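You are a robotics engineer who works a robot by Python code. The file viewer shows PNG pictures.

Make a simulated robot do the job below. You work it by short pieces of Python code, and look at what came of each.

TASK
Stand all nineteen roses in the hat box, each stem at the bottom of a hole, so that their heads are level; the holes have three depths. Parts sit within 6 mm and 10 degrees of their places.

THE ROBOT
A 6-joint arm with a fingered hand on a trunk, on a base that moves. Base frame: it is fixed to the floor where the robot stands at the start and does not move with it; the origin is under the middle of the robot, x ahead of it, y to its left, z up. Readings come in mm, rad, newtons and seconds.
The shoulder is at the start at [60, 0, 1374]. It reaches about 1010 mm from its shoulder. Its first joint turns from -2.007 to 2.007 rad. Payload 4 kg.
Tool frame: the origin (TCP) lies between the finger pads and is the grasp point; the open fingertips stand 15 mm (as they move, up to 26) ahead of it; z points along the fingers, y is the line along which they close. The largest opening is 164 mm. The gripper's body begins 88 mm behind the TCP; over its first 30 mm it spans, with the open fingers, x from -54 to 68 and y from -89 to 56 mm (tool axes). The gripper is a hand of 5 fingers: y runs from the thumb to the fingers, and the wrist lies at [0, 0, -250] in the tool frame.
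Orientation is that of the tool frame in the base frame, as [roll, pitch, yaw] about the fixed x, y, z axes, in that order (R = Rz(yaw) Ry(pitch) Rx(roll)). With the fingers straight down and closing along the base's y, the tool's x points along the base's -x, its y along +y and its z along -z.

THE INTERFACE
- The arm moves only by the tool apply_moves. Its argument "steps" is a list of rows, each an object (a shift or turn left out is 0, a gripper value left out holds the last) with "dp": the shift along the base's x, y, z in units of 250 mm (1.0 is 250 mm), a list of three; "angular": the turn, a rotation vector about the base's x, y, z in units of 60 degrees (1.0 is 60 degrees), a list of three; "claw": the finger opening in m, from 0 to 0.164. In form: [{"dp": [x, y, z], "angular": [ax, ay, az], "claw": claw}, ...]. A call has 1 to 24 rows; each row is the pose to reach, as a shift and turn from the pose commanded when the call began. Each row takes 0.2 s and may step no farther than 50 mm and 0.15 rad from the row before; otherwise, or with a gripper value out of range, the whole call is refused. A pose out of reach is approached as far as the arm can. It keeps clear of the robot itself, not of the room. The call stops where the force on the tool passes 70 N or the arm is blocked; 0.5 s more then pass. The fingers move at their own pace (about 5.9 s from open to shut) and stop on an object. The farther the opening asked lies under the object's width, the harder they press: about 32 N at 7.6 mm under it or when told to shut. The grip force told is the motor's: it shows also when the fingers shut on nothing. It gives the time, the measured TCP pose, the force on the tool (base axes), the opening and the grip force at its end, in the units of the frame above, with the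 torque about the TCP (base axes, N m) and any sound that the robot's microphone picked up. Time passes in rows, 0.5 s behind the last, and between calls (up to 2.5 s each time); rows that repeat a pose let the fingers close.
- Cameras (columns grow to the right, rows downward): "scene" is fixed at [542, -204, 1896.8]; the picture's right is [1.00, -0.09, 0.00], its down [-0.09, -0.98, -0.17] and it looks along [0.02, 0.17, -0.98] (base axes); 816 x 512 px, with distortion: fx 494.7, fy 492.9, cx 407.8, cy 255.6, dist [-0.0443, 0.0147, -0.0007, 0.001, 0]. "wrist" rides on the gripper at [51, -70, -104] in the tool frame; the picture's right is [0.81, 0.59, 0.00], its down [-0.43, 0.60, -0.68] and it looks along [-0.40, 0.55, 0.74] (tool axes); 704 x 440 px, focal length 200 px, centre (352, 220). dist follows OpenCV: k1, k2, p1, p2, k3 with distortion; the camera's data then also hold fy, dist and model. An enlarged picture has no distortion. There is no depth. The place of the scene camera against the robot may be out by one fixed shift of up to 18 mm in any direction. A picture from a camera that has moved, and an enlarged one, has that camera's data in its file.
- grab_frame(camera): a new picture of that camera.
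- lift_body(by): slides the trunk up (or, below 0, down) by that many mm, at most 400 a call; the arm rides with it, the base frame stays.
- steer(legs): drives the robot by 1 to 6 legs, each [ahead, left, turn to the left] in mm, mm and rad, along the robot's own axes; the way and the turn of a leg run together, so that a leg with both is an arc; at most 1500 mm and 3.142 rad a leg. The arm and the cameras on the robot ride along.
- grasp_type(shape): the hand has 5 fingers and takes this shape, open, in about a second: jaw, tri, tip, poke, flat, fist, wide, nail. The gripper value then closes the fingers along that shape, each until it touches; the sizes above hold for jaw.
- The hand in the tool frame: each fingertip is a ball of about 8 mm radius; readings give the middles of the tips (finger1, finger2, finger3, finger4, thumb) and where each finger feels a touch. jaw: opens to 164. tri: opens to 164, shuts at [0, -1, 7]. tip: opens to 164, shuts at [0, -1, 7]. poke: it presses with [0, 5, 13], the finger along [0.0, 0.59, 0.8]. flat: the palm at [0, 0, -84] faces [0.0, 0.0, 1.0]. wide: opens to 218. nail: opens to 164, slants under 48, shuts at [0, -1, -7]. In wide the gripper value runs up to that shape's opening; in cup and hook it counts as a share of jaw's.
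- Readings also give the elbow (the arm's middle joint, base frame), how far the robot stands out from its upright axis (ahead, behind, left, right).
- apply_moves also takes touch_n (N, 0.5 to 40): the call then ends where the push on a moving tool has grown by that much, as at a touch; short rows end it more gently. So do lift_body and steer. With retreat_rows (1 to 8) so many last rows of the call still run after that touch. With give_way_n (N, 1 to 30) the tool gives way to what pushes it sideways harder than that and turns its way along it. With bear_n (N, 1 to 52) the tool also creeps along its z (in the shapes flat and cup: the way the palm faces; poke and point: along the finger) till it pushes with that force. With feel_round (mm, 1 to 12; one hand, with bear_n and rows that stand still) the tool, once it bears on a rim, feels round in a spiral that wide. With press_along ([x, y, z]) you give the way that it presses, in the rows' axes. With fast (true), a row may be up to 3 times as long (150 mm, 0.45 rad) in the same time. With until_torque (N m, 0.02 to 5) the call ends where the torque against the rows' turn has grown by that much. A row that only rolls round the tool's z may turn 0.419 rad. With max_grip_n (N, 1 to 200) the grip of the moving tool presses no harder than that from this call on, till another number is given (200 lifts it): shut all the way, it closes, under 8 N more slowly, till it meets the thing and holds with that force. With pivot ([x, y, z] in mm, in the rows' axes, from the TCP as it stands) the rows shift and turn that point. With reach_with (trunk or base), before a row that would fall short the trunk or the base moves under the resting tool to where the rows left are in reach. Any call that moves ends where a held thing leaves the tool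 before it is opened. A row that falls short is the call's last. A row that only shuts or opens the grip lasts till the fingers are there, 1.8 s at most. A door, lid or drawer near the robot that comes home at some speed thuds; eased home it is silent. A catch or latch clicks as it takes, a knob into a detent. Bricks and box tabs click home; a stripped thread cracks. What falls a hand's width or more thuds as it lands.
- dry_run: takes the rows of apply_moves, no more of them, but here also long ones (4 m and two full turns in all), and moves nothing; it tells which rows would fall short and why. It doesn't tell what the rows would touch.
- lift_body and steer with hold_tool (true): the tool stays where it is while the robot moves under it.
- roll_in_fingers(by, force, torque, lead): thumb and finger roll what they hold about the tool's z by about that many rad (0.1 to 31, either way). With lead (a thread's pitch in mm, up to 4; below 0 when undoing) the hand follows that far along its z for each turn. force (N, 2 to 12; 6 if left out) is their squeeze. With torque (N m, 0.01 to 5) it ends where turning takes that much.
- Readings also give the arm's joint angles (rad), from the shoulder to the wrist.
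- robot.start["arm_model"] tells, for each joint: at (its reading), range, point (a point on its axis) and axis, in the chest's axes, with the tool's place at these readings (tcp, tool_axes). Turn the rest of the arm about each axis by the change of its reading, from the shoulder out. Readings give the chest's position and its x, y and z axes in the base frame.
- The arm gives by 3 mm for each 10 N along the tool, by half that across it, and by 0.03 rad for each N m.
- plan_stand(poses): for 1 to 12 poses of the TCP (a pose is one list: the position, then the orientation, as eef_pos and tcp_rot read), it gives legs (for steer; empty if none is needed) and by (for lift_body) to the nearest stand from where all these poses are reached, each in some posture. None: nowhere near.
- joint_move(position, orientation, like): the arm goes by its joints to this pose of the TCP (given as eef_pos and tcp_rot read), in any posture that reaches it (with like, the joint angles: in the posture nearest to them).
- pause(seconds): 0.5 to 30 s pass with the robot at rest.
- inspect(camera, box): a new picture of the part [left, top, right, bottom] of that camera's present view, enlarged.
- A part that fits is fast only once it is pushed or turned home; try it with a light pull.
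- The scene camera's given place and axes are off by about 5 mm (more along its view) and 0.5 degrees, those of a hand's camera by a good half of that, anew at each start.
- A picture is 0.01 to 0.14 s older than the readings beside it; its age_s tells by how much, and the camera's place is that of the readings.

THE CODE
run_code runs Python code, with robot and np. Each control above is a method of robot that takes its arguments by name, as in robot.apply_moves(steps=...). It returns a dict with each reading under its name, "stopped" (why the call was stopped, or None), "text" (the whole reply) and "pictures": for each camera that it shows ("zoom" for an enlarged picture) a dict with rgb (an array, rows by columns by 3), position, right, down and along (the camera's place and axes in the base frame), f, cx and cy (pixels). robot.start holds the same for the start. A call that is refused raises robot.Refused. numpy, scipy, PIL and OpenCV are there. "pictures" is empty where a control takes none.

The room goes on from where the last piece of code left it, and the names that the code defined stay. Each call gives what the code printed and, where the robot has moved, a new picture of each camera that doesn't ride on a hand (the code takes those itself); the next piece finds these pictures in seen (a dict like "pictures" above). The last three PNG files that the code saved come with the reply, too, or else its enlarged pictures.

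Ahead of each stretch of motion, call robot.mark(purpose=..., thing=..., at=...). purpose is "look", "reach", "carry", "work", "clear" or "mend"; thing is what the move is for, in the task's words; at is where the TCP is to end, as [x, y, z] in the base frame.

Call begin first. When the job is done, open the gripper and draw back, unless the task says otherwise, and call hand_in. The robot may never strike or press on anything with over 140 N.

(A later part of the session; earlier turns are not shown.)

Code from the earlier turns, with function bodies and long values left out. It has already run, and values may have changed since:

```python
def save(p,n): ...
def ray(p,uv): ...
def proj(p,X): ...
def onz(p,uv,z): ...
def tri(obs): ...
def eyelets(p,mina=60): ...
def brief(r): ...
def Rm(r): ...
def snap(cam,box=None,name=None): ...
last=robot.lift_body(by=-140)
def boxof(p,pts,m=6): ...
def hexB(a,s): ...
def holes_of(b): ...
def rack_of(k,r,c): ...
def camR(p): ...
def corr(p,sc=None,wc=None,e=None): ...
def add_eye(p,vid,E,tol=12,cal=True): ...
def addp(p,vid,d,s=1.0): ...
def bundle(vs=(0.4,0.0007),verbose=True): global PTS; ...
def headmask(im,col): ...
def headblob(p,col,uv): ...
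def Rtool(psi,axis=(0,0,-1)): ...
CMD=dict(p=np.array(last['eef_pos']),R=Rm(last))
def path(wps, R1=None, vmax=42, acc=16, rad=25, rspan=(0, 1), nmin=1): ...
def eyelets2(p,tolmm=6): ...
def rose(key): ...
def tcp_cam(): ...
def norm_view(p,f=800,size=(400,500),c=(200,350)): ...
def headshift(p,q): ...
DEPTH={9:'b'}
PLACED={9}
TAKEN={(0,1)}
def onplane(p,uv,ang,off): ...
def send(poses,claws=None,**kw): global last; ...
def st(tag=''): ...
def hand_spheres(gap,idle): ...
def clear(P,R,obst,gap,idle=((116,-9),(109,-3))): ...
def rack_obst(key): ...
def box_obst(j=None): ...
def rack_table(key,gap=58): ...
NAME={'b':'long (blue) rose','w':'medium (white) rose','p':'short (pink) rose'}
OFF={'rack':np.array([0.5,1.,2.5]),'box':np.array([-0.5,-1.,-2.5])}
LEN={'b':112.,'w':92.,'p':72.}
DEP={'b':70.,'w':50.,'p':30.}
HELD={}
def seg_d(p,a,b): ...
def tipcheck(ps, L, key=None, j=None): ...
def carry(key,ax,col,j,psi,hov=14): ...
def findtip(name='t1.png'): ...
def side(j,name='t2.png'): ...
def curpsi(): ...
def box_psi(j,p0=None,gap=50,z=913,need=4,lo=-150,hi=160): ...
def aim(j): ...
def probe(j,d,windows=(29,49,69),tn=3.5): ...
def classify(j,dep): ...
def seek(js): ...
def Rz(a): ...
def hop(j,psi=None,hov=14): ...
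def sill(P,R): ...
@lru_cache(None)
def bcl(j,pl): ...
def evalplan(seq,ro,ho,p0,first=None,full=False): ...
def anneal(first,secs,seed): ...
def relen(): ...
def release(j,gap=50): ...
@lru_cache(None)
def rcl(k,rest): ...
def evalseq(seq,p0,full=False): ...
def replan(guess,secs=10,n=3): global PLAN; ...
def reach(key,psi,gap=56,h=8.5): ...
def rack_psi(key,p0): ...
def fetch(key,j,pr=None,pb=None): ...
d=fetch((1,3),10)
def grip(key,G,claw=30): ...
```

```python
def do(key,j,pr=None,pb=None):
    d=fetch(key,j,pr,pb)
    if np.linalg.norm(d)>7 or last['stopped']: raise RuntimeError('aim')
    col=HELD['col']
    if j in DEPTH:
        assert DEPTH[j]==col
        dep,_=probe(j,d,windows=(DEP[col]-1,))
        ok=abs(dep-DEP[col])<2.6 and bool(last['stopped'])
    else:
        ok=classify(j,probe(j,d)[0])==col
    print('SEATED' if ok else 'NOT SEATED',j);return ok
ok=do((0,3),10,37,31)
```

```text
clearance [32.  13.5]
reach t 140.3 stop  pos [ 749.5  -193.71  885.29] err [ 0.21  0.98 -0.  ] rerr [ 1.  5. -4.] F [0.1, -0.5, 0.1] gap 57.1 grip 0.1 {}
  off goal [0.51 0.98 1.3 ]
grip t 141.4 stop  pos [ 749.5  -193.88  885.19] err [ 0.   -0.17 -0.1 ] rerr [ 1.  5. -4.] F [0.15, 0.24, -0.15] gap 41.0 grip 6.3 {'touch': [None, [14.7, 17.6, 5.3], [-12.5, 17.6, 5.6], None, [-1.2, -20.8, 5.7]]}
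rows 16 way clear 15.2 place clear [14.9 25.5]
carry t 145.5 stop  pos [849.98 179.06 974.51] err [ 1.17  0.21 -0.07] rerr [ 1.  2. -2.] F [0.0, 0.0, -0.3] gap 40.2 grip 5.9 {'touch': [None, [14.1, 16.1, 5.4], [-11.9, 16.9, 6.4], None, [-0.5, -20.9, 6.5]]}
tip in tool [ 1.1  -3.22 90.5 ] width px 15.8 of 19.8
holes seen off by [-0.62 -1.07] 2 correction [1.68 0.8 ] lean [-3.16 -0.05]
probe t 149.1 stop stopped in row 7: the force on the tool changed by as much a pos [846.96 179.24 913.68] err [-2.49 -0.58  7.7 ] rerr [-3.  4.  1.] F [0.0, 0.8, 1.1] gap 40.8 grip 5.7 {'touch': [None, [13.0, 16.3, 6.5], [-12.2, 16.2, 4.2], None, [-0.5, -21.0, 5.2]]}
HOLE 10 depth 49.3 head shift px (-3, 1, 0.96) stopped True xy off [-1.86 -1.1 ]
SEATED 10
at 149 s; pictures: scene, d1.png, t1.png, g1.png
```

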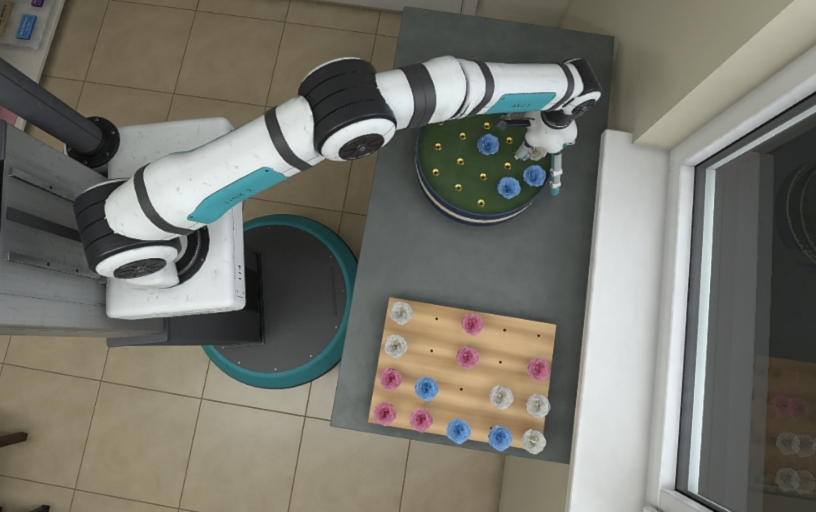

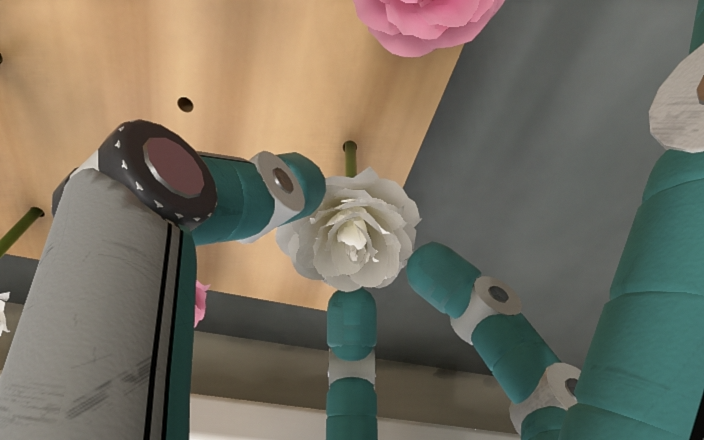

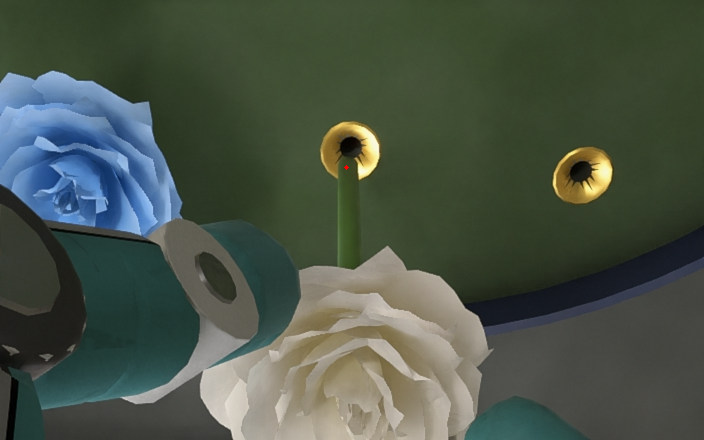

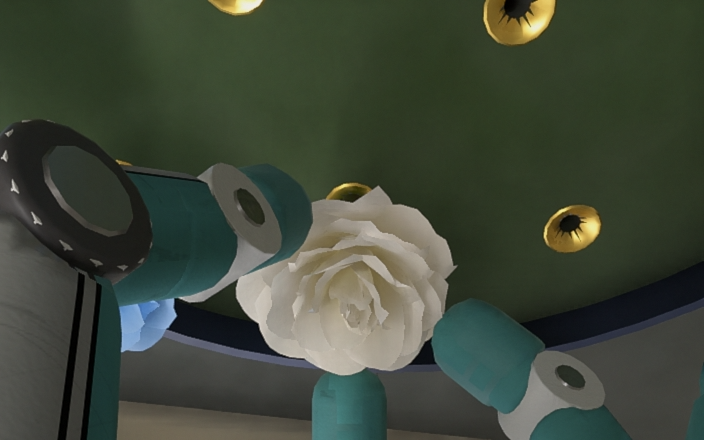

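```python
def release(j,gap=51):
    robot.mark(purpose='clear',thing=NAME[HELD['col']],at=(CMD['p']+[0,0,60]).tolist())
    send([(CMD['p'],CMD['R'])],gap);st('release');PLACED.add(j)
    ft=np.array(last['fingertips'])[[1,2,4],:2];rr=np.linalg.norm(ft,axis=1);print('  tip radii',rr)
    if rr.mean()<31: raise RuntimeError('release')
def fetch(key,j,pr=None,pb=None):
    pr=rack_psi(key,curpsi()) if pr is None else pr
    pb=box_psi(j,pr) if pb is None else pb
    G,ax,col=reach(key,pr);HELD.update(G=G,ax=ax)
    if np.linalg.norm(CMD['p']-G)>6 or last['stopped'] or 'touch' in last: snap('wrist',[250,90,455,300],'d1.png');raise RuntimeError('reach')
    grip(key,G);HELD['ref']=snap('wrist',[250,90,455,300],'d1.png')
    if not(33<last['finger_gap']<44) or sum(t is not None for t in last.get('touch',[]))!=3: raise RuntimeError('grip')
    dz=CMD['p'][2]-G[2]
    HELD['boxview']=snap('scene',[400,75,570,235])
    carry(key,ax,col,j,pb);HELD['L']=LEN[col]-0.3+dz
    return aim(j)
release(10)
ok=do((1,4),12,31,25)
```

```text
release t 150.6 stop  pos [846.81 179.14 913.15] err [-0.15 -0.11 -0.53] rerr [-4.  6.  1.] F [0.23, -0.04, 0.7] gap 50.1 grip 0.0 {}
  tip radii [33.2  32.59 32.6 ]
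clearance [10.4 13.3]
reach t 155.6 stop  pos [ 805.77 -281.91  864.4 ] err [ 0.69 -0.17 -0.9 ] rerr [-0.  4.  0.] F [0.5, -0.1, 0.7] gap 55.5 grip 0.1 {}
  off goal [ 0.99 -0.17  0.4 ]
grip t 156.9 stop  pos [ 805.16 -282.83  864.67] err [-0.61 -0.92  0.27] rerr [-0.  4.  0.] F [-0.04, -0.07, 0.17] gap 37.4 grip 4.4 {'touch': [None, [12.1, 17.4, 7.3], [-13.0, 16.3, 6.5], None, [0.3, -21.0, 6.4]]}
rows 17 way clear 11.3 place clear [ 2.9 17.7]
carry t 161.4 stop  pos [792.81 162.48 953.96] err [ 0.75  3.31 -0.62] rerr [-0.  1.  4.] F [0.1, -0.6, 0.1] gap 37.1 grip 4.1 {'touch': [None, [13.3, 17.5, 6.7], [-12.6, 16.5, 6.8], None, [0.1, -20.8, 7.1]]}
tip in tool [ 1.35 -2.46 69.97] width px 18.7 of 21.4
holes seen off by [-1.65 -0.38] 3 correction [ 0.45 -2.34] lean [-2.02  0.35]
probe t 164.4 stop stopped in row 6: the force on the tool changed by as much a pos [791.59 159.15 911.82] err [-0.25 -1.23  6.36] rerr [3. 2. 4.] F [-0.4, -0.7, 2.2] gap 38.4 grip 6.0 {'touch': [None, [14.0, 17.1, 6.1], [-11.7, 15.9, 6.8], None, [-0.4, -21.2, 5.6]]}
HOLE 12 depth 30.6 head shift px (-1, 2, 0.98) stopped True xy off [-0.47 -1.52]
SEATED 12
at 164 s; pictures: scene, d1.png, t1.png, g1.png
```

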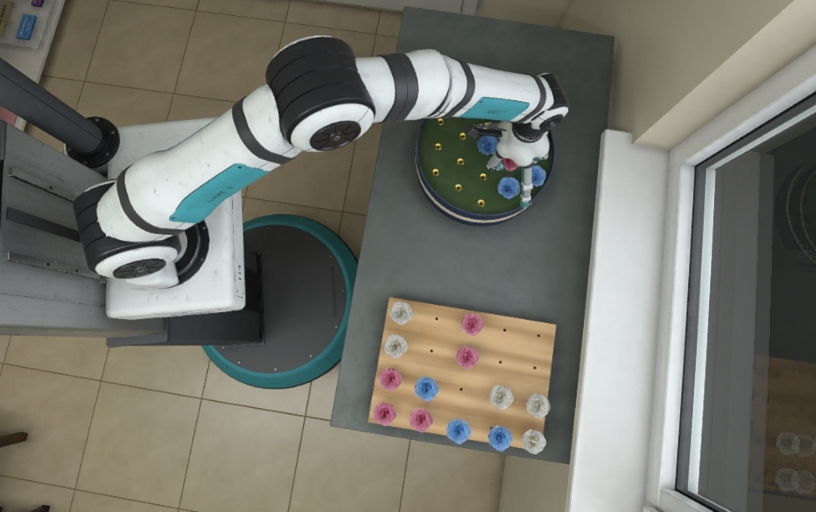

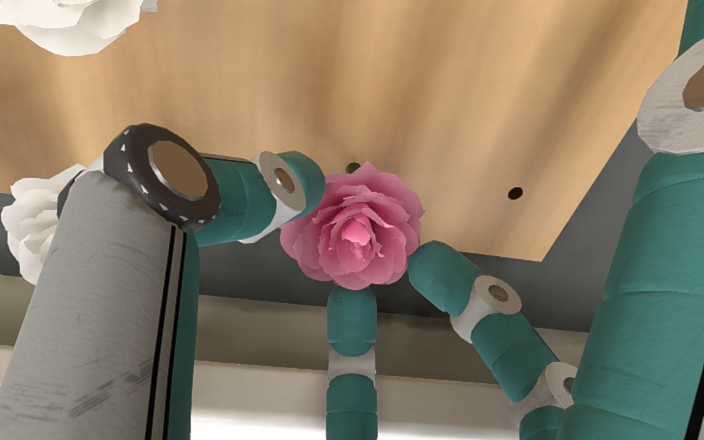

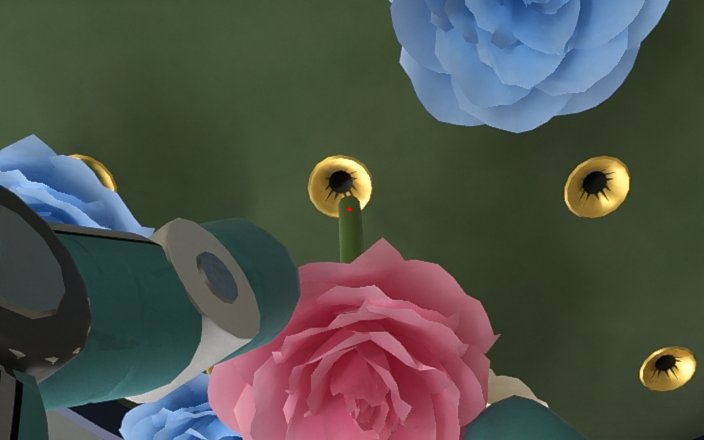

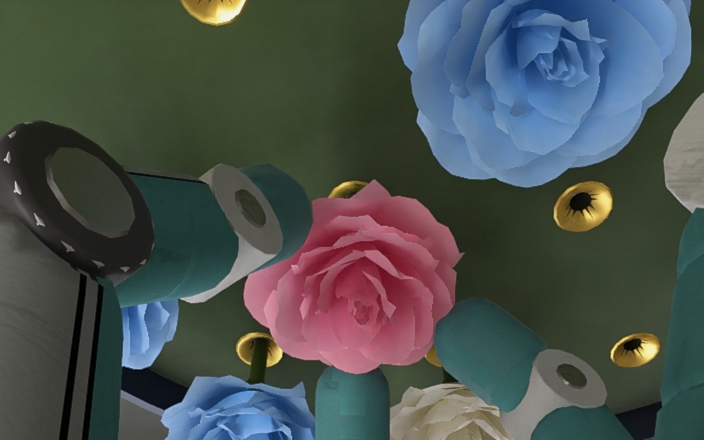

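```python
release(12,49)
ok=do((0,2),5,25,25)
save(HELD['boxview'],'d1.png')
```

```text
release t 165.9 stop  pos [791.27 159.09 911.35] err [-0.32 -0.06 -0.46] rerr [2. 4. 4.] F [0.2, -0.04, 0.68] gap 48.7 grip 0.1 {}
  tip radii [31.84 32.1  32.8 ]
clearance [24.2 16.8]
reach t 170.2 stop  pos [ 677.03 -175.77  866.56] err [ 0.07 -0.68  1.27] rerr [ 1.  0. -6.] F [0.0, -0.5, 0.1] gap 54.9 grip 0.0 {}
  off goal [ 0.37 -0.68  2.57]
grip t 171.1 stop  pos [ 677.34 -175.94  863.5 ] err [ 0.68 -0.85 -0.49] rerr [ 1.  0. -6.] F [-0.6, 0.4, 0.6] gap 40.1 grip 6.0 {'touch': [None, [13.4, 17.3, 5.4], [-13.2, 16.2, 6.8], None, [1.0, -21.1, 5.5]]}
rows 18 way clear 16.3 place clear [19.   8.3]
carry t 175.9 stop  pos [860.16 240.43 954.05] err [-0.    2.59 -0.53] rerr [3. 2. 1.] F [0.6, 1.0, -0.3] gap 39.0 grip 5.8 {'touch': [None, [13.1, 17.1, 6.5], [-13.1, 16.7, 7.0], None, [1.2, -21.2, 5.4]]}
tip in tool [ 1.63 -1.08 68.81] width px 17.6 of 21.5
holes seen off by [ 0.56 -0.83] 1 correction [ 2.39 -3.17] lean [-2.11  1.66]
probe t 178.9 stop stopped in row 6: the force on the tool changed by as much a pos [861.4  235.99 911.42] err [ 0.33 -2.43  7.13] rerr [1. 3. 2.] F [0.2, 0.7, 1.8] gap 38.6 grip 6.4 {'touch': [None, [13.6, 17.8, 6.0], [-13.3, 16.9, 7.2], None, [1.3, -19.6, 6.0]]}
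HOLE 5 depth 29.9 head shift px (1, 1, 0.97) stopped True xy off [ 1.24 -3.34]
SEATED 5
at 179 s; pictures: scene, t1.png, g1.png, d1.png
```

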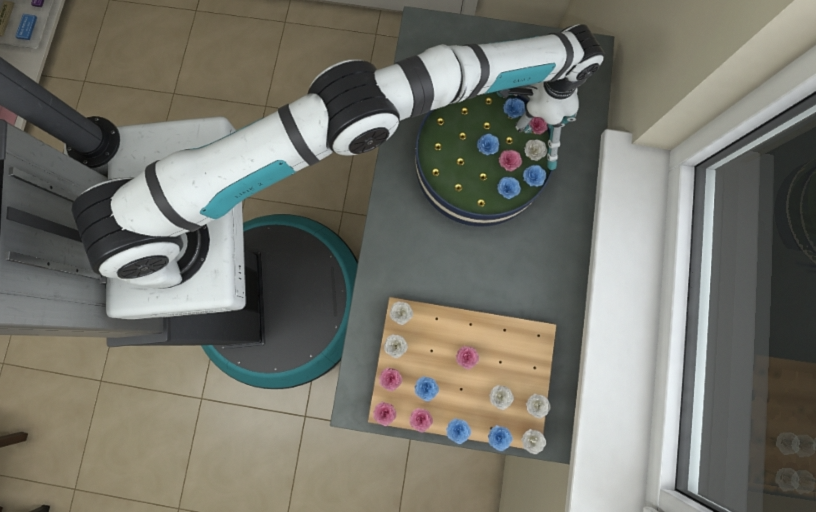

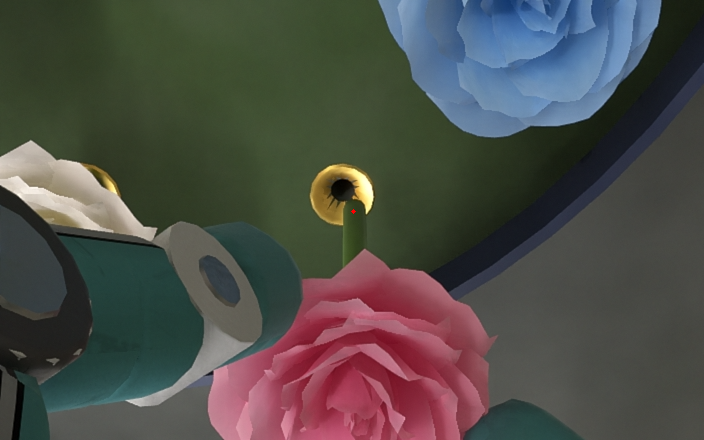

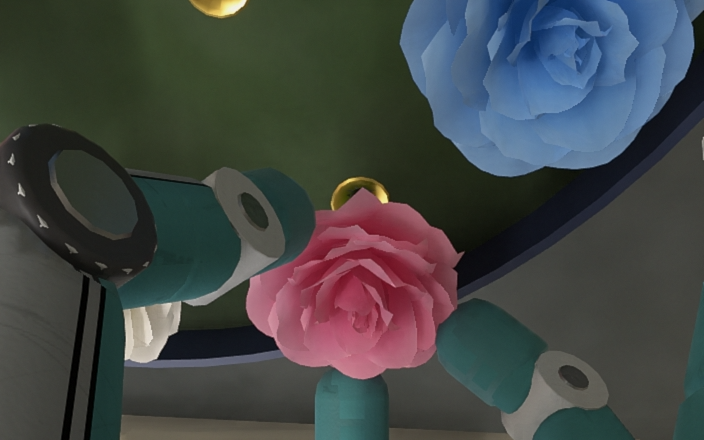

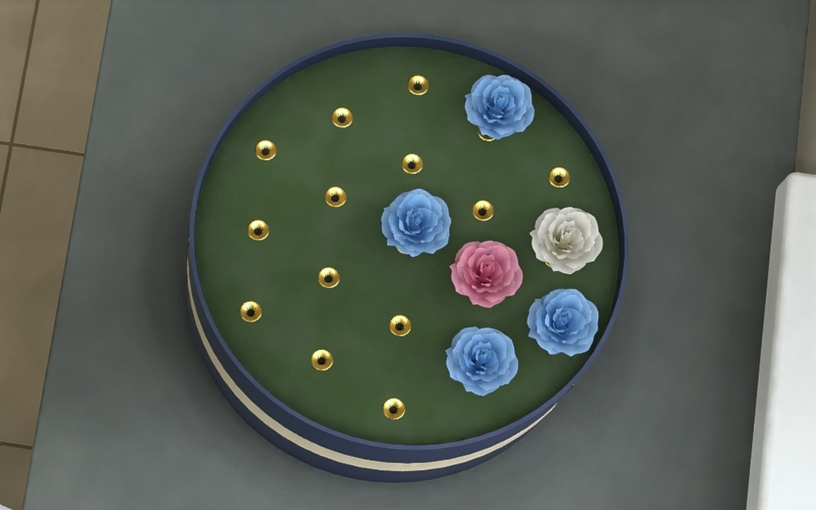

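```python
_probe=probe
def probe(j,d,**k): return _probe(j,d+0.6*(CMD['p']-CMD['goal'])[:2],**k)
release(5)
ok=do((2,1),0,25,25)
```

```text
release t 180.4 stop  pos [861.37 235.68 911.16] err [-0.03 -0.31 -0.27] rerr [ 0.  3. -0.] F [0.13, 0.03, 0.46] gap 50.9 grip 0.0 {}
  tip radii [33.76 33.55 33.6 ]
clearance [34.8 12.1]
reach t 185.6 stop  pos [ 566.24 -294.19  905.08] err [-0.62  0.59 -0.21] rerr [-2.  2.  2.] F [-0.3, 0.4, -0.5] gap 55.8 grip 0.0 {}
  off goal [-0.32  0.59  1.09]
grip t 186.9 stop  pos [ 566.17 -294.23  905.11] err [-0.06 -0.04  0.03] rerr [-2.  2.  2.] F [0.19, 0.02, 0.35] gap 39.9 grip 6.1 {'touch': [None, [12.4, 16.3, 5.4], [-14.5, 16.7, 6.1], None, [0.4, -21.0, 5.7]]}
rows 22 way clear 15.4 place clear [2.9 8.3]
carry t 192.3 stop  pos [769.6  316.87 996.23] err [0.27 0.41 1.65] rerr [-0.  1. -1.] F [0.3, 0.9, -0.1] gap 39.7 grip 6.2 {'touch': [None, [12.5, 17.3, 7.5], [-13.7, 16.7, 6.0], None, [0.1, -20.8, 6.1]]}
tip in tool [ -1.57  -0.19 110.42] width px 15.1 of 18.4
holes seen off by [-0.23 -2.36] 2 correction [-0.93  0.26] lean [ 0.55 -0.35]
probe t 197.6 stop stopped in row 15: the force on the tool changed by as much  pos [768.78 317.12 912.13] err [-0.05 -0.26  6.23] rerr [ 1.  2. -4.] F [-0.3, 0.1, 1.0] gap 39.8 grip 5.7 {'touch': [None, [13.1, 16.9, 6.4], [-13.3, 16.4, 5.7], None, [-0.2, -21.3, 6.6]]}
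HOLE 0 depth 70.8 head shift px (0, 1, 0.99) stopped True xy off [-0.55 -0.84]
  => hole 0 takes long (blue) rose
SEATED 0
at 198 s; pictures: scene, d1.png, t1.png, g1.png
```

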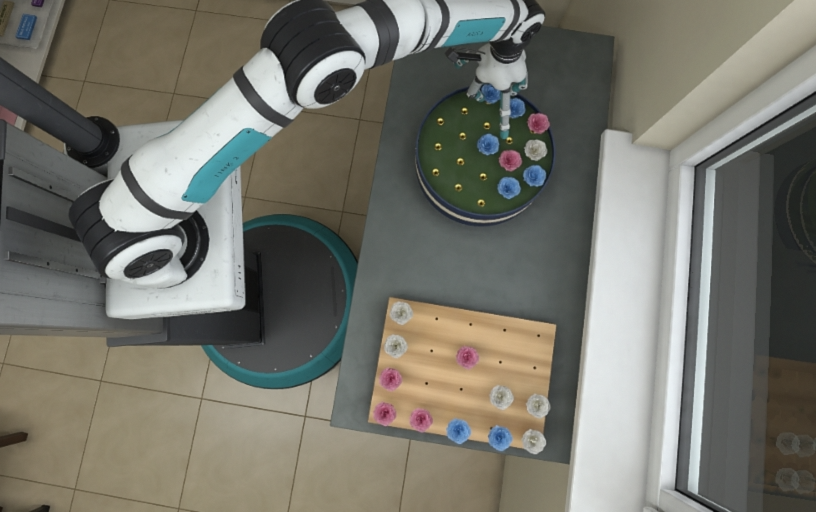

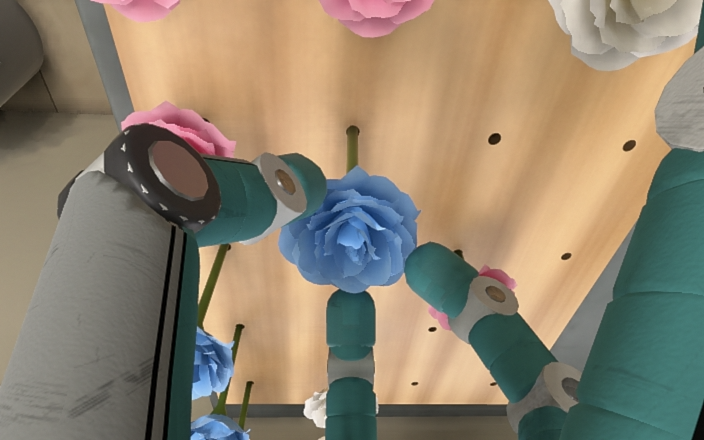

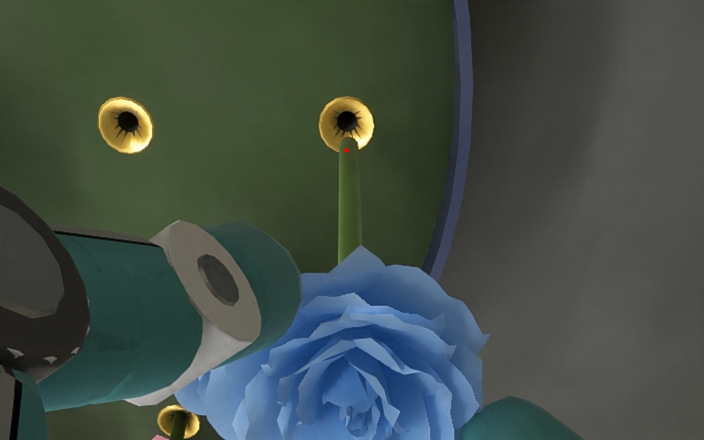

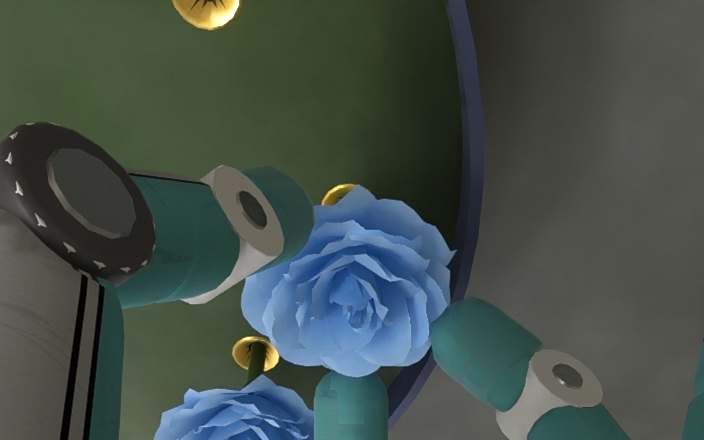

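```python
release(0,50)
replan({1:'w',3:'b',8:'b',13:'p'},10)
replan({1:'b',3:'p',8:'w',13:'b'},10,1)
```

```text
release t 199.1 stop  pos [769.57 317.04 912.48] err [ 0.78 -0.08  0.35] rerr [ 0.  2. -4.] F [0.16, -0.03, 0.77] gap 49.6 grip 0.1 {}
  tip radii [33.69 32.31 32.7 ]
[7.2, 7.2, 7.2]
w ((0, 0), 25.0, array([23. , 18.9])) -> (16, 25.0, array([30.4, 88.6])) 
b ((3, 3), 25.0, array([ 9.5, 28.7])) -> (3, 25.0, array([53.8, 15. ])) ?
w ((2, 4), 25.0, array([23.6, 18.3])) -> (6, 25.0, array([3.2, 8.3])) 
w ((2, 3), -17.0, array([31.4, 16.3])) -> (14, -47.0, array([3.2, 9.7])) 
w ((1, 0), -47.0, array([12. , 57.2])) -> (7, -41.0, array([-0.1,  3. ])) 
p ((2, 0), -41.0, array([ 8.1, 43.4])) -> (4, -41.0, array([-0.1, 12. ])) 
b ((3, 2), -47.0, array([31.7, 44.9])) -> (8, -47.0, array([ 3.4, 15.7])) ?
w ((3, 4), -47.0, array([33.9, 33.9])) -> (1, -41.0, array([-0.1,  3. ])) ?
p ((3, 1), -41.0, array([10.2, 37. ])) -> (18, 13.0, array([ 3.2, 14.9])) 
p ((1, 2), 13.0, array([163.8, 163.8])) -> (11, 19.0, array([-0.1,  2.6])) 
p ((3, 0), 19.0, array([311.4, 311.4])) -> (13, 19.0, array([-0.1, 42.9])) ?
[7.5]
w ((0, 0), 25.0, array([23. , 18.9])) -> (16, 19.0, array([30.8, 96.1])) 
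p ((1, 2), 19.0, array([37.8, 16.4])) -> (18, 13.0, array([ 3.2, 15.7])) 
w ((2, 3), -17.0, array([17.7, 11.3])) -> (14, -41.0, array([-0.1, 12. ])) 
b ((3, 2), -41.0, array([11.4, 61.7])) -> (13, -41.0, array([ 6.9, 61.3])) ?
w ((1, 0), -41.0, array([14.5, 50.5])) -> (7, -41.0, array([-0.1,  3. ])) 
p ((2, 0), -41.0, array([ 8.1, 43.4])) -> (11, -41.0, array([-0.1, 12. ])) 
p ((3, 1), -41.0, array([10.2, 44.3])) -> (4, -41.0, array([-0.1,  3. ])) 
b ((3, 3), -47.0, array([ 9.5, 34.6])) -> (1, -47.0, array([ 3.2, 36.8])) ?
w ((3, 4), -41.0, array([34.4, 11.1])) -> (8, -35.0, array([ 3.2, 13. ])) ?
w ((2, 4), -41.0, array([34., 34.])) -> (6, -41.0, array([-0.1,  2.6])) 
p ((3, 0), -41.0, array([312.3, 312.3])) -> (3, -41.0, array([-0.1, 42.9])) ?
at 199 s; pictures: scene
```

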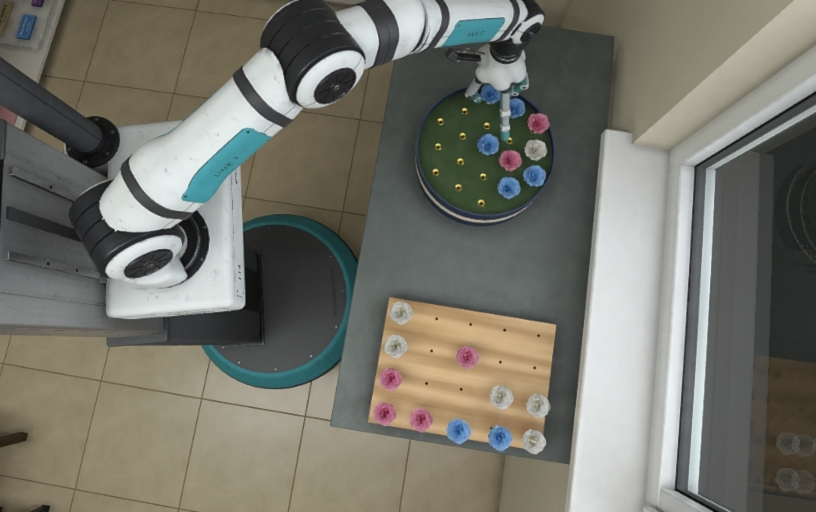

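```python
def fetch(key,j,pr=None,pb=None,h=9.7):
    pr=rack_psi(key,curpsi()) if pr is None else pr
    pb=box_psi(j,pr) if pb is None else pb
    G,ax,col=reach(key,pr,h=h);HELD.update(G=G,ax=ax)
    if np.linalg.norm(CMD['p']-G)>6 or last['stopped'] or 'touch' in last: snap('wrist',[250,90,455,300],'d1.png');raise RuntimeError('reach')
    grip(key,G);HELD['ref']=snap('wrist',[250,90,455,300],'d1.png')
    if not(33<last['finger_gap']<44) or sum(t is not None for t in last.get('touch',[]))!=3: raise RuntimeError('grip')
    dz=CMD['p'][2]-G[2]+h-8.5
    HELD['boxview']=snap('scene',[400,75,570,235])
    carry(key,ax,col,j,pb,hov=15);HELD['L']=LEN[col]-0.3+dz
    return aim(j)
OFF['rack']=np.array([0.,0.,0.6])
print(rack_table((0,0),56),rack_psi((0,0),-25),rack_table((1,2),56))
ok=do((0,0),7,rack_psi((0,0),-25),-41)
```

```text
{-60: (-3, 63), -50: (1, 52), -40: (7, 42), -30: (14, 31), -20: (21, 21), -10: (29, 13), 0: (36, 8), 10: (34, 9), 20: (27, 15), 30: (19, 24), 40: (12, 34), 50: (5, 45), 60: (-1, 36), 70: (-3, 33), 80: (-3, 38), 90: (-1, 50)} -26.0 {-60: (32, 21), -50: (31, 28), -40: (23, 28), -30: (18, 16), -20: (16, 16), -10: (18, 12), 0: (23, 0), 10: (30, 3), 20: (39, 18), 30: (48, 10), 40: (58, -8), 50: (56, -22), 60: (50, -16), 70: (46, 1), 80: (43, 18), 90: (34, 24)}
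clearance [17. 27.]
reach t 204.3 stop  pos [ 529.16 -138.53  886.93] err [-0.59  0.35  1.14] rerr [0. 3. 3.] F [-0.1, 0.9, -0.5] gap 56.1 grip 0.1 {}
  off goal [-0.59  0.35  1.74]
grip t 205.7 stop  pos [ 529.   -138.19  887.13] err [-0.16  0.34  0.2 ] rerr [0. 3. 3.] F [-0.18, 0.26, 0.08] gap 38.6 grip 6.1 {'touch': [None, [13.0, 16.0, 6.9], [-13.4, 17.1, 6.1], None, [0.0, -21.1, 6.5]]}
rows 17 way clear 14.2 place clear [-0.6 19.6]
carry t 210.3 stop  pos [803.37 217.9  974.28] err [-0.03 -0.27 -1.3 ] rerr [ 1.  1. -0.] F [0.1, -0.2, 0.7] gap 38.7 grip 6.8 {'touch': [None, [12.9, 15.5, 6.3], [-12.7, 17.6, 6.0], None, [0.2, -21.1, 6.1]]}
tip in tool [-2.16  0.81 92.44] width px 11.4 of 19.7
holes seen off by [ 0.28 -0.62] 1 correction [1.23 3.21] lean [-1.06 -1.75]
probe t 214.0 stop stopped in row 7: the force on the tool changed by as much a pos [804.27 219.4  915.11] err [ 0.43 -0.32  7.19] rerr [ 2.  1. -6.] F [0.1, -0.1, 1.8] gap 39.4 grip 6.0 {'touch': [None, [12.9, 15.4, 6.6], [-13.6, 16.2, 6.3], None, [-0.2, -20.9, 5.4]]}
HOLE 7 depth 49.8 head shift px (0, 1, 0.97) stopped True xy off [ 0.87 -0.26]
SEATED 7
at 214 s; pictures: scene, d1.png, t1.png, g1.png
```

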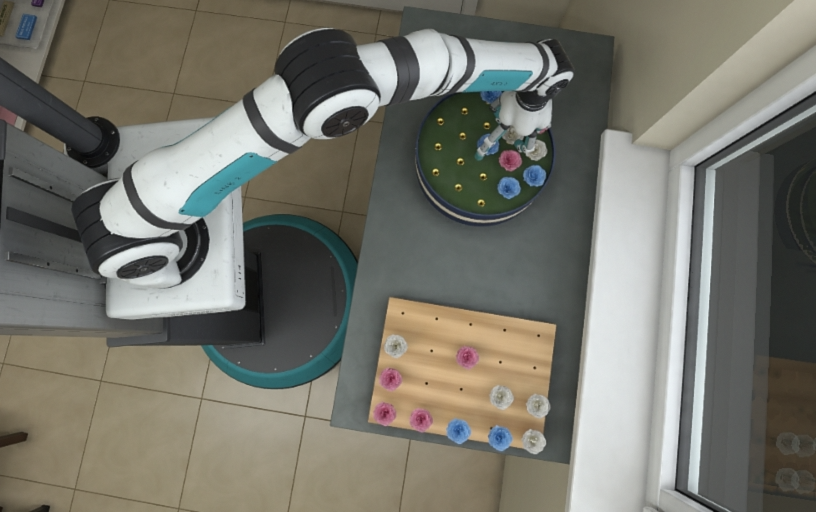

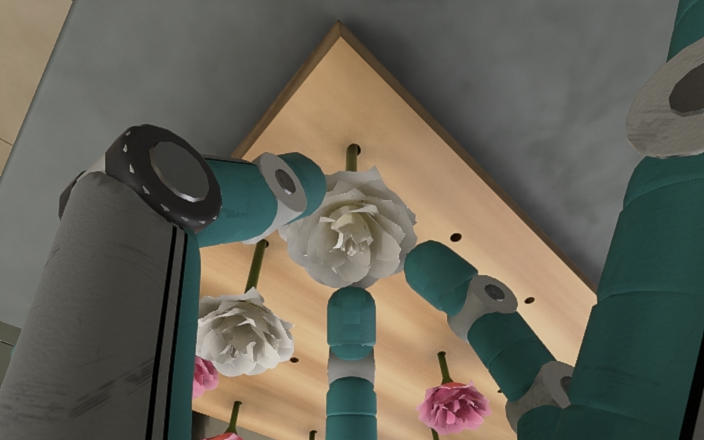

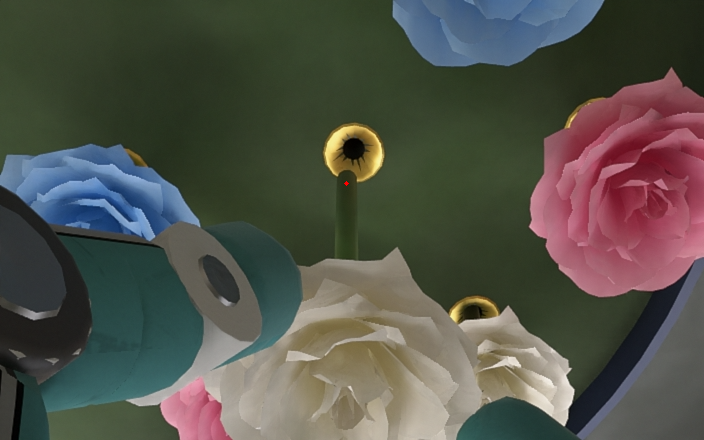

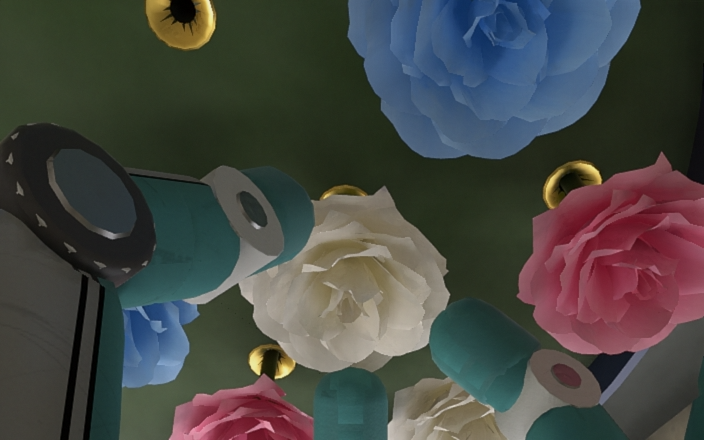

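```python
release(7,48)
assert 'touch' not in last
ok=do((1,2),4,-41,-41)
save(HELD['boxview'],'d1.png')
```

```text
release t 215.5 stop  pos [802.45 219.69 915.7 ] err [-1.82  0.29  0.59] rerr [ 2.  1. -6.] F [0.1, 0.02, 0.61] gap 48.3 grip 0.0 {}
  tip radii [30.76 31.94 32.6 ]
clearance [24.4 29.2]
reach t 220.3 stop  pos [ 660.98 -242.71  865.59] err [ 2.24  0.21 -0.21] rerr [ 4.  3. -1.] F [0.4, -0.7, 0.2] gap 55.5 grip 0.0 {}
  off goal [2.24 0.21 0.39]
grip t 221.6 stop  pos [ 660.98 -242.71  865.52] err [ 0.    0.   -0.07] rerr [ 4.  3. -1.] F [-0.11, 0.02, -0.08] gap 37.7 grip 4.1 {'touch': [None, [12.0, 16.9, 7.8], [-11.4, 18.0, 6.9], None, [1.0, -20.6, 6.7]]}
rows 19 way clear 12.3 place clear [-0.6 19.7]
carry t 226.4 stop  pos [757.98 258.82 955.39] err [-0.01  1.34 -0.19] rerr [ 2. -2. -1.] F [0.0, 0.5, -0.4] gap 38.1 grip 6.6 {'touch': [None, [12.0, 17.3, 7.1], [-12.0, 17.6, 7.2], None, [1.2, -20.7, 7.0]]}
tip in tool [-0.68 -2.05 70.83] width px 17.0 of 21.3
holes seen off by [-0.66 -0.57] 1 correction [ 1.17 -1.37] lean [-1.49  1.25]
probe t 229.2 stop stopped in row 5: the force on the tool changed by as much a pos [757.21 258.75 913.51] err [-0.89 -0.37  7.2 ] rerr [-2.  2. -1.] F [-0.2, -0.3, 2.1] gap 39.5 grip 6.3 {'touch': [None, [12.6, 18.5, 6.1], [-13.0, 17.9, 6.1], None, [1.2, -21.4, 6.0]]}
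HOLE 4 depth 29.8 head shift px (2, 3, 0.98) stopped True xy off [-0.78 -0.23]
SEATED 4
at 229 s; pictures: scene, t1.png, g1.png, d1.png
```

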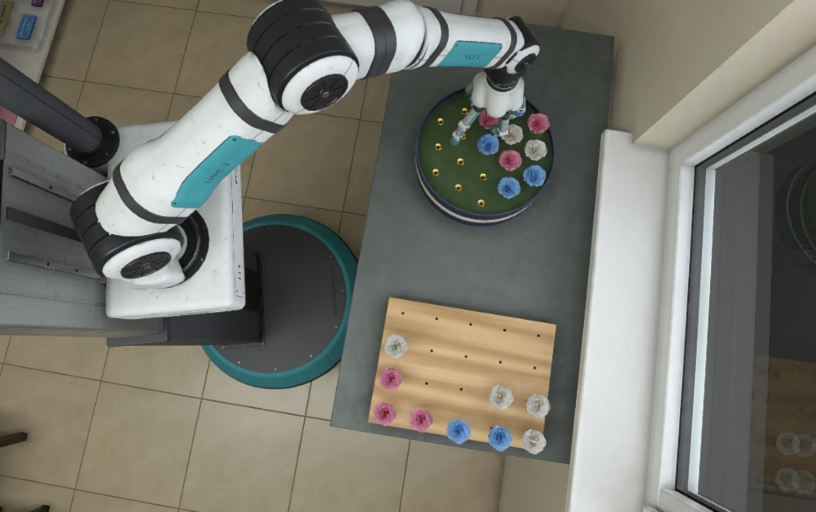

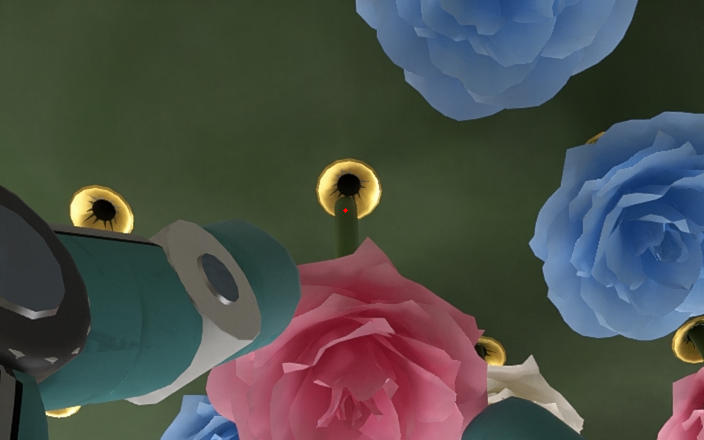

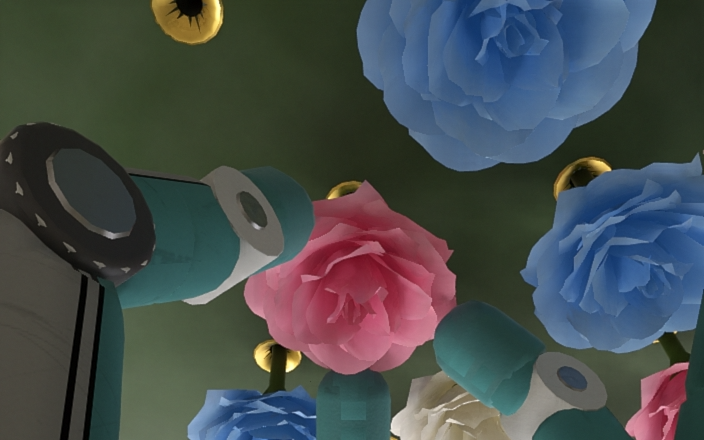

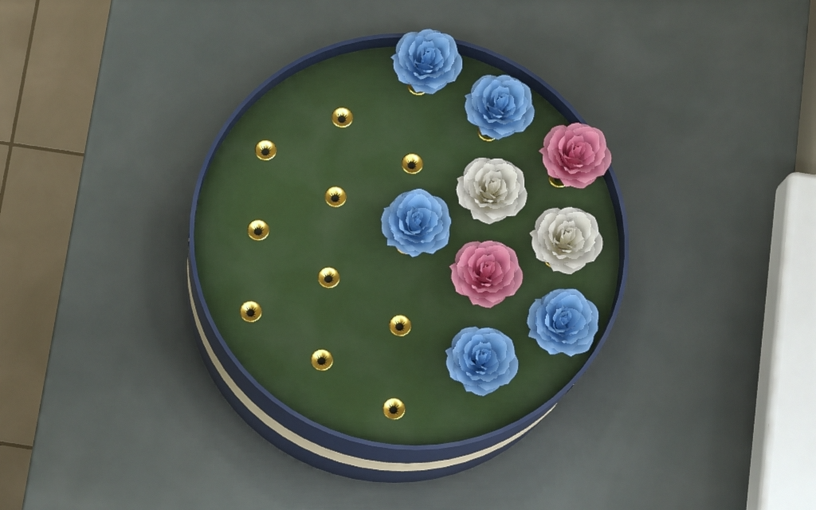

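```python
release(4,48)
assert 'touch' not in last
ok=do((1,0),6,rack_psi((1,0),-41),box_psi(6,-41,gap=48,z=914,need=2,lo=-60,hi=-20))
if ok:
    release(6,49);assert 'touch' not in last
    print(rack_table((2,4),56),rack_table((2,3),56),rack_table((3,4),56))
```

```text
release t 230.7 stop  pos [757.21 258.75 913.08] err [ 0.    0.   -0.44] rerr [-2.  2. -1.] F [-0.03, -0.12, 0.67] gap 48.2 grip 0.0 {}
  tip radii [30.79 32.   32.11]
hole 6 psi -41 clear [0.6 2.8]
clearance [15.  50.9]
reach t 235.7 stop  pos [ 512.97 -207.49  887.51] err [ 0.67 -2.05  1.72] rerr [ 5. -2.  4.] F [0.5, -0.4, -0.5] gap 55.4 grip 0.1 {}
  off goal [ 0.67 -2.05  2.32]
grip t 236.6 stop  pos [ 512.79 -204.09  884.71] err [ 0.49  1.35 -0.48] rerr [ 5. -2.  4.] F [0.7, 0.2, 0.3] gap 38.2 grip 6.0 {'touch': [None, [12.2, 16.2, 6.8], [-11.2, 17.1, 6.2], None, [0.8, -20.4, 6.4]]}
rows 17 way clear 11.7 place clear [-0.5  4.5]
carry t 241.0 stop  pos [700.7  235.71 976.92] err [-0.53 -2.1   1.34] rerr [ 1.  4. -3.] F [0.0, -0.4, 0.2] gap 39.9 grip 5.9 {'touch': [None, [11.8, 17.1, 5.8], [-11.9, 18.1, 5.8], None, [0.8, -20.9, 6.3]]}
tip in tool [-1.85 -0.06 90.02] width px 11.5 of 19.8
holes seen off by [ 0.13 -0.59] 2 correction [2.29 4.28] lean [-1.69 -0.98]
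probe t 244.6 stop stopped in row 6: the force on the tool changed by as much a pos [701.44 239.06 912.85] err [-0.05  1.01  7.35] rerr [-3. -0. -2.] F [1.4, -0.4, 1.6] gap 39.0 grip 5.8 {'touch': [None, [12.1, 17.4, 7.9], [-11.7, 17.3, 7.3], None, [1.1, -20.8, 5.9]]}
HOLE 6 depth 49.6 head shift px (1, 2, 0.97) stopped True xy off [ 0.21 -0.25]
SEATED 6
release t 246.1 stop  pos [701.35 239.1  912.65] err [-0.09  0.05 -0.2 ] rerr [-2. -1. -5.] F [-0.15, -0.21, 0.55] gap 49.5 grip 0.0 {}
  tip radii [31.66 32.98 32.  ]
{-60: (-2, 0), -50: (2, -16), -40: (8, -22), -30: (6, -8), -20: (4, 9), -10: (5, 11), 0: (9, 7), 10: (14, 8), 20: (14, 14), 30: (13, 19), 40: (12, 9), 50: (6, 4), 60: (0, 4), 70: (-2, 12), 80: (-2, 7), 90: (0, -10)} {-60: (-4, 4), -50: (0, -14), -40: (7, -25), -30: (12, -7), -20: (18, 11), -10: (13, 3), 0: (8, -5), 10: (5, -6), 20: (4, 0), 30: (6, 6), 40: (10, -5), 50: (9, -5), 60: (2, -5), 70: (-3, 12), 80: (-5, 6), 90: (-2, -7)} {-60: (20, 16), -50: (11, 17), -40: (2, 11), -30: (-5, 10), -20: (-9, 14), -10: (-10, 14), 0: (-5, -2), 10: (2, -3), 20: (5, -3), 30: (1, 5), 40: (0, 7), 50: (2, -1), 60: (6, -3), 70: (12, 2), 80: (12, 11), 90: (6, 22)}
at 246 s; pictures: scene, d1.png, t1.png, g1.png
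```

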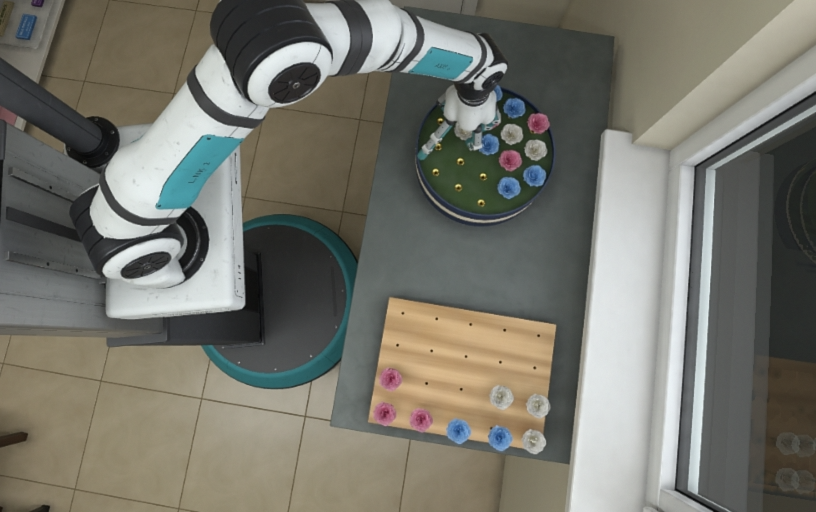

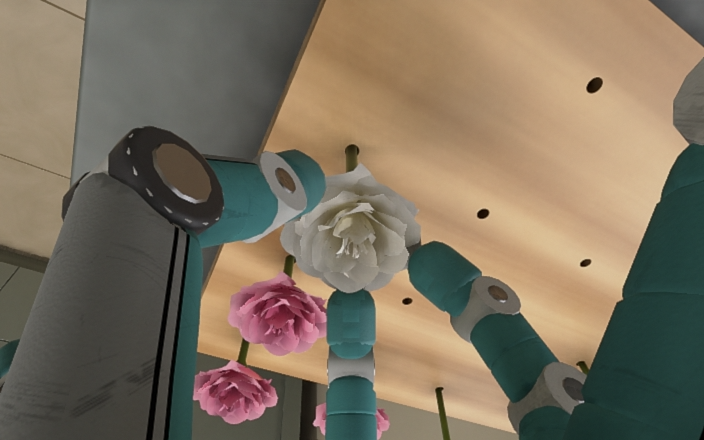

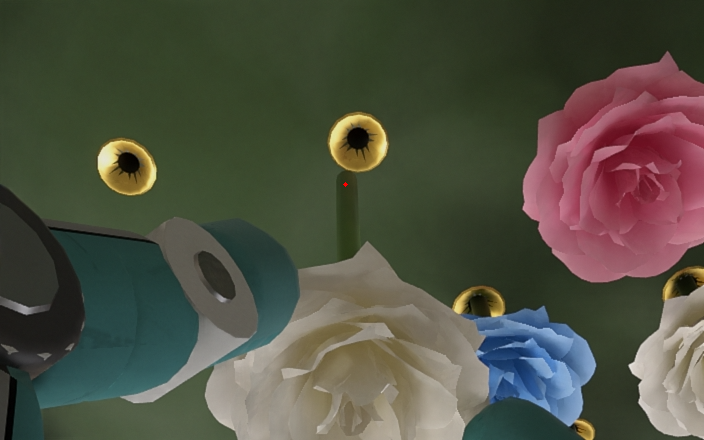

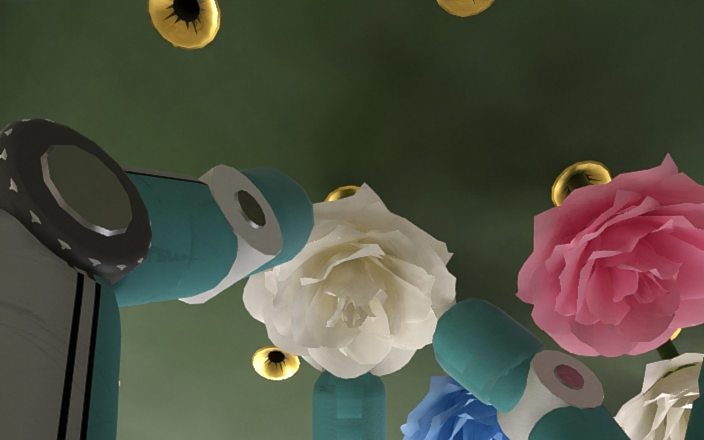

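```python
pr=rack_psi((3,3),-41);print(pr)
ok=do((3,3),1,pr,box_psi(1,pr,gap=48,z=913.5,need=3,lo=-120,hi=40))
```

```text
-41.0
hole 1 psi -41 clear [ 0.3 43.1]
clearance [10.8 22.7]
reach t 251.5 stop  pos [ 700.97 -404.52  906.15] err [-0.31 -0.51  0.37] rerr [-3. -1.  3.] F [0.8, 0.2, -0.3] gap 57.3 grip 0.2 {}
  off goal [-0.31 -0.51  0.97]
grip t 252.6 stop  pos [ 701.04 -404.12  905.85] err [ 0.06  0.4  -0.3 ] rerr [-3. -1.  3.] F [0.09, -0.09, 0.05] gap 42.4 grip 5.6 {'touch': [None, [12.7, 17.8, 5.7], [-10.6, 18.2, 5.9], None, [0.0, -21.1, 5.7]]}
rows 24 way clear 12.8 place clear [-0.6 47.8]
carry t 258.4 stop  pos [711.62 297.11 995.28] err [-0.95  0.32 -0.3 ] rerr [ 0.  0. -1.] F [0.3, 0.4, -0.2] gap 42.4 grip 6.4 {'touch': [None, [12.0, 17.8, 5.9], [-11.0, 17.7, 6.3], None, [1.3, -21.0, 6.2]]}
tip in tool [  0.47  -2.37 111.17] width px 8.4 of 18.4
holes seen off by [-0.07 -1.13] 2 correction [ 2.41 -1.9 ] lean [-1.49  2.52]
probe t 262.6 stop stopped in row 11: the force on the tool changed by as much  pos [713.95 298.43 934.16] err [ 1.53  1.26 27.5 ] rerr [ 6.  5. -2.] F [0.0, -0.5, 2.2] gap 42.8 grip 5.5 {'touch': [None, [13.7, 17.0, 5.0], [-10.8, 16.5, 6.6], None, [1.8, -21.1, 6.2]]}
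HOLE 1 depth 49.5 head shift px (0, 1, 0.98) stopped True xy off [1.37 0.13]
  => hole 1 takes medium (white) rose
NOT SEATED 1
at 263 s; pictures: scene, d1.png, t1.png, g1.png
```

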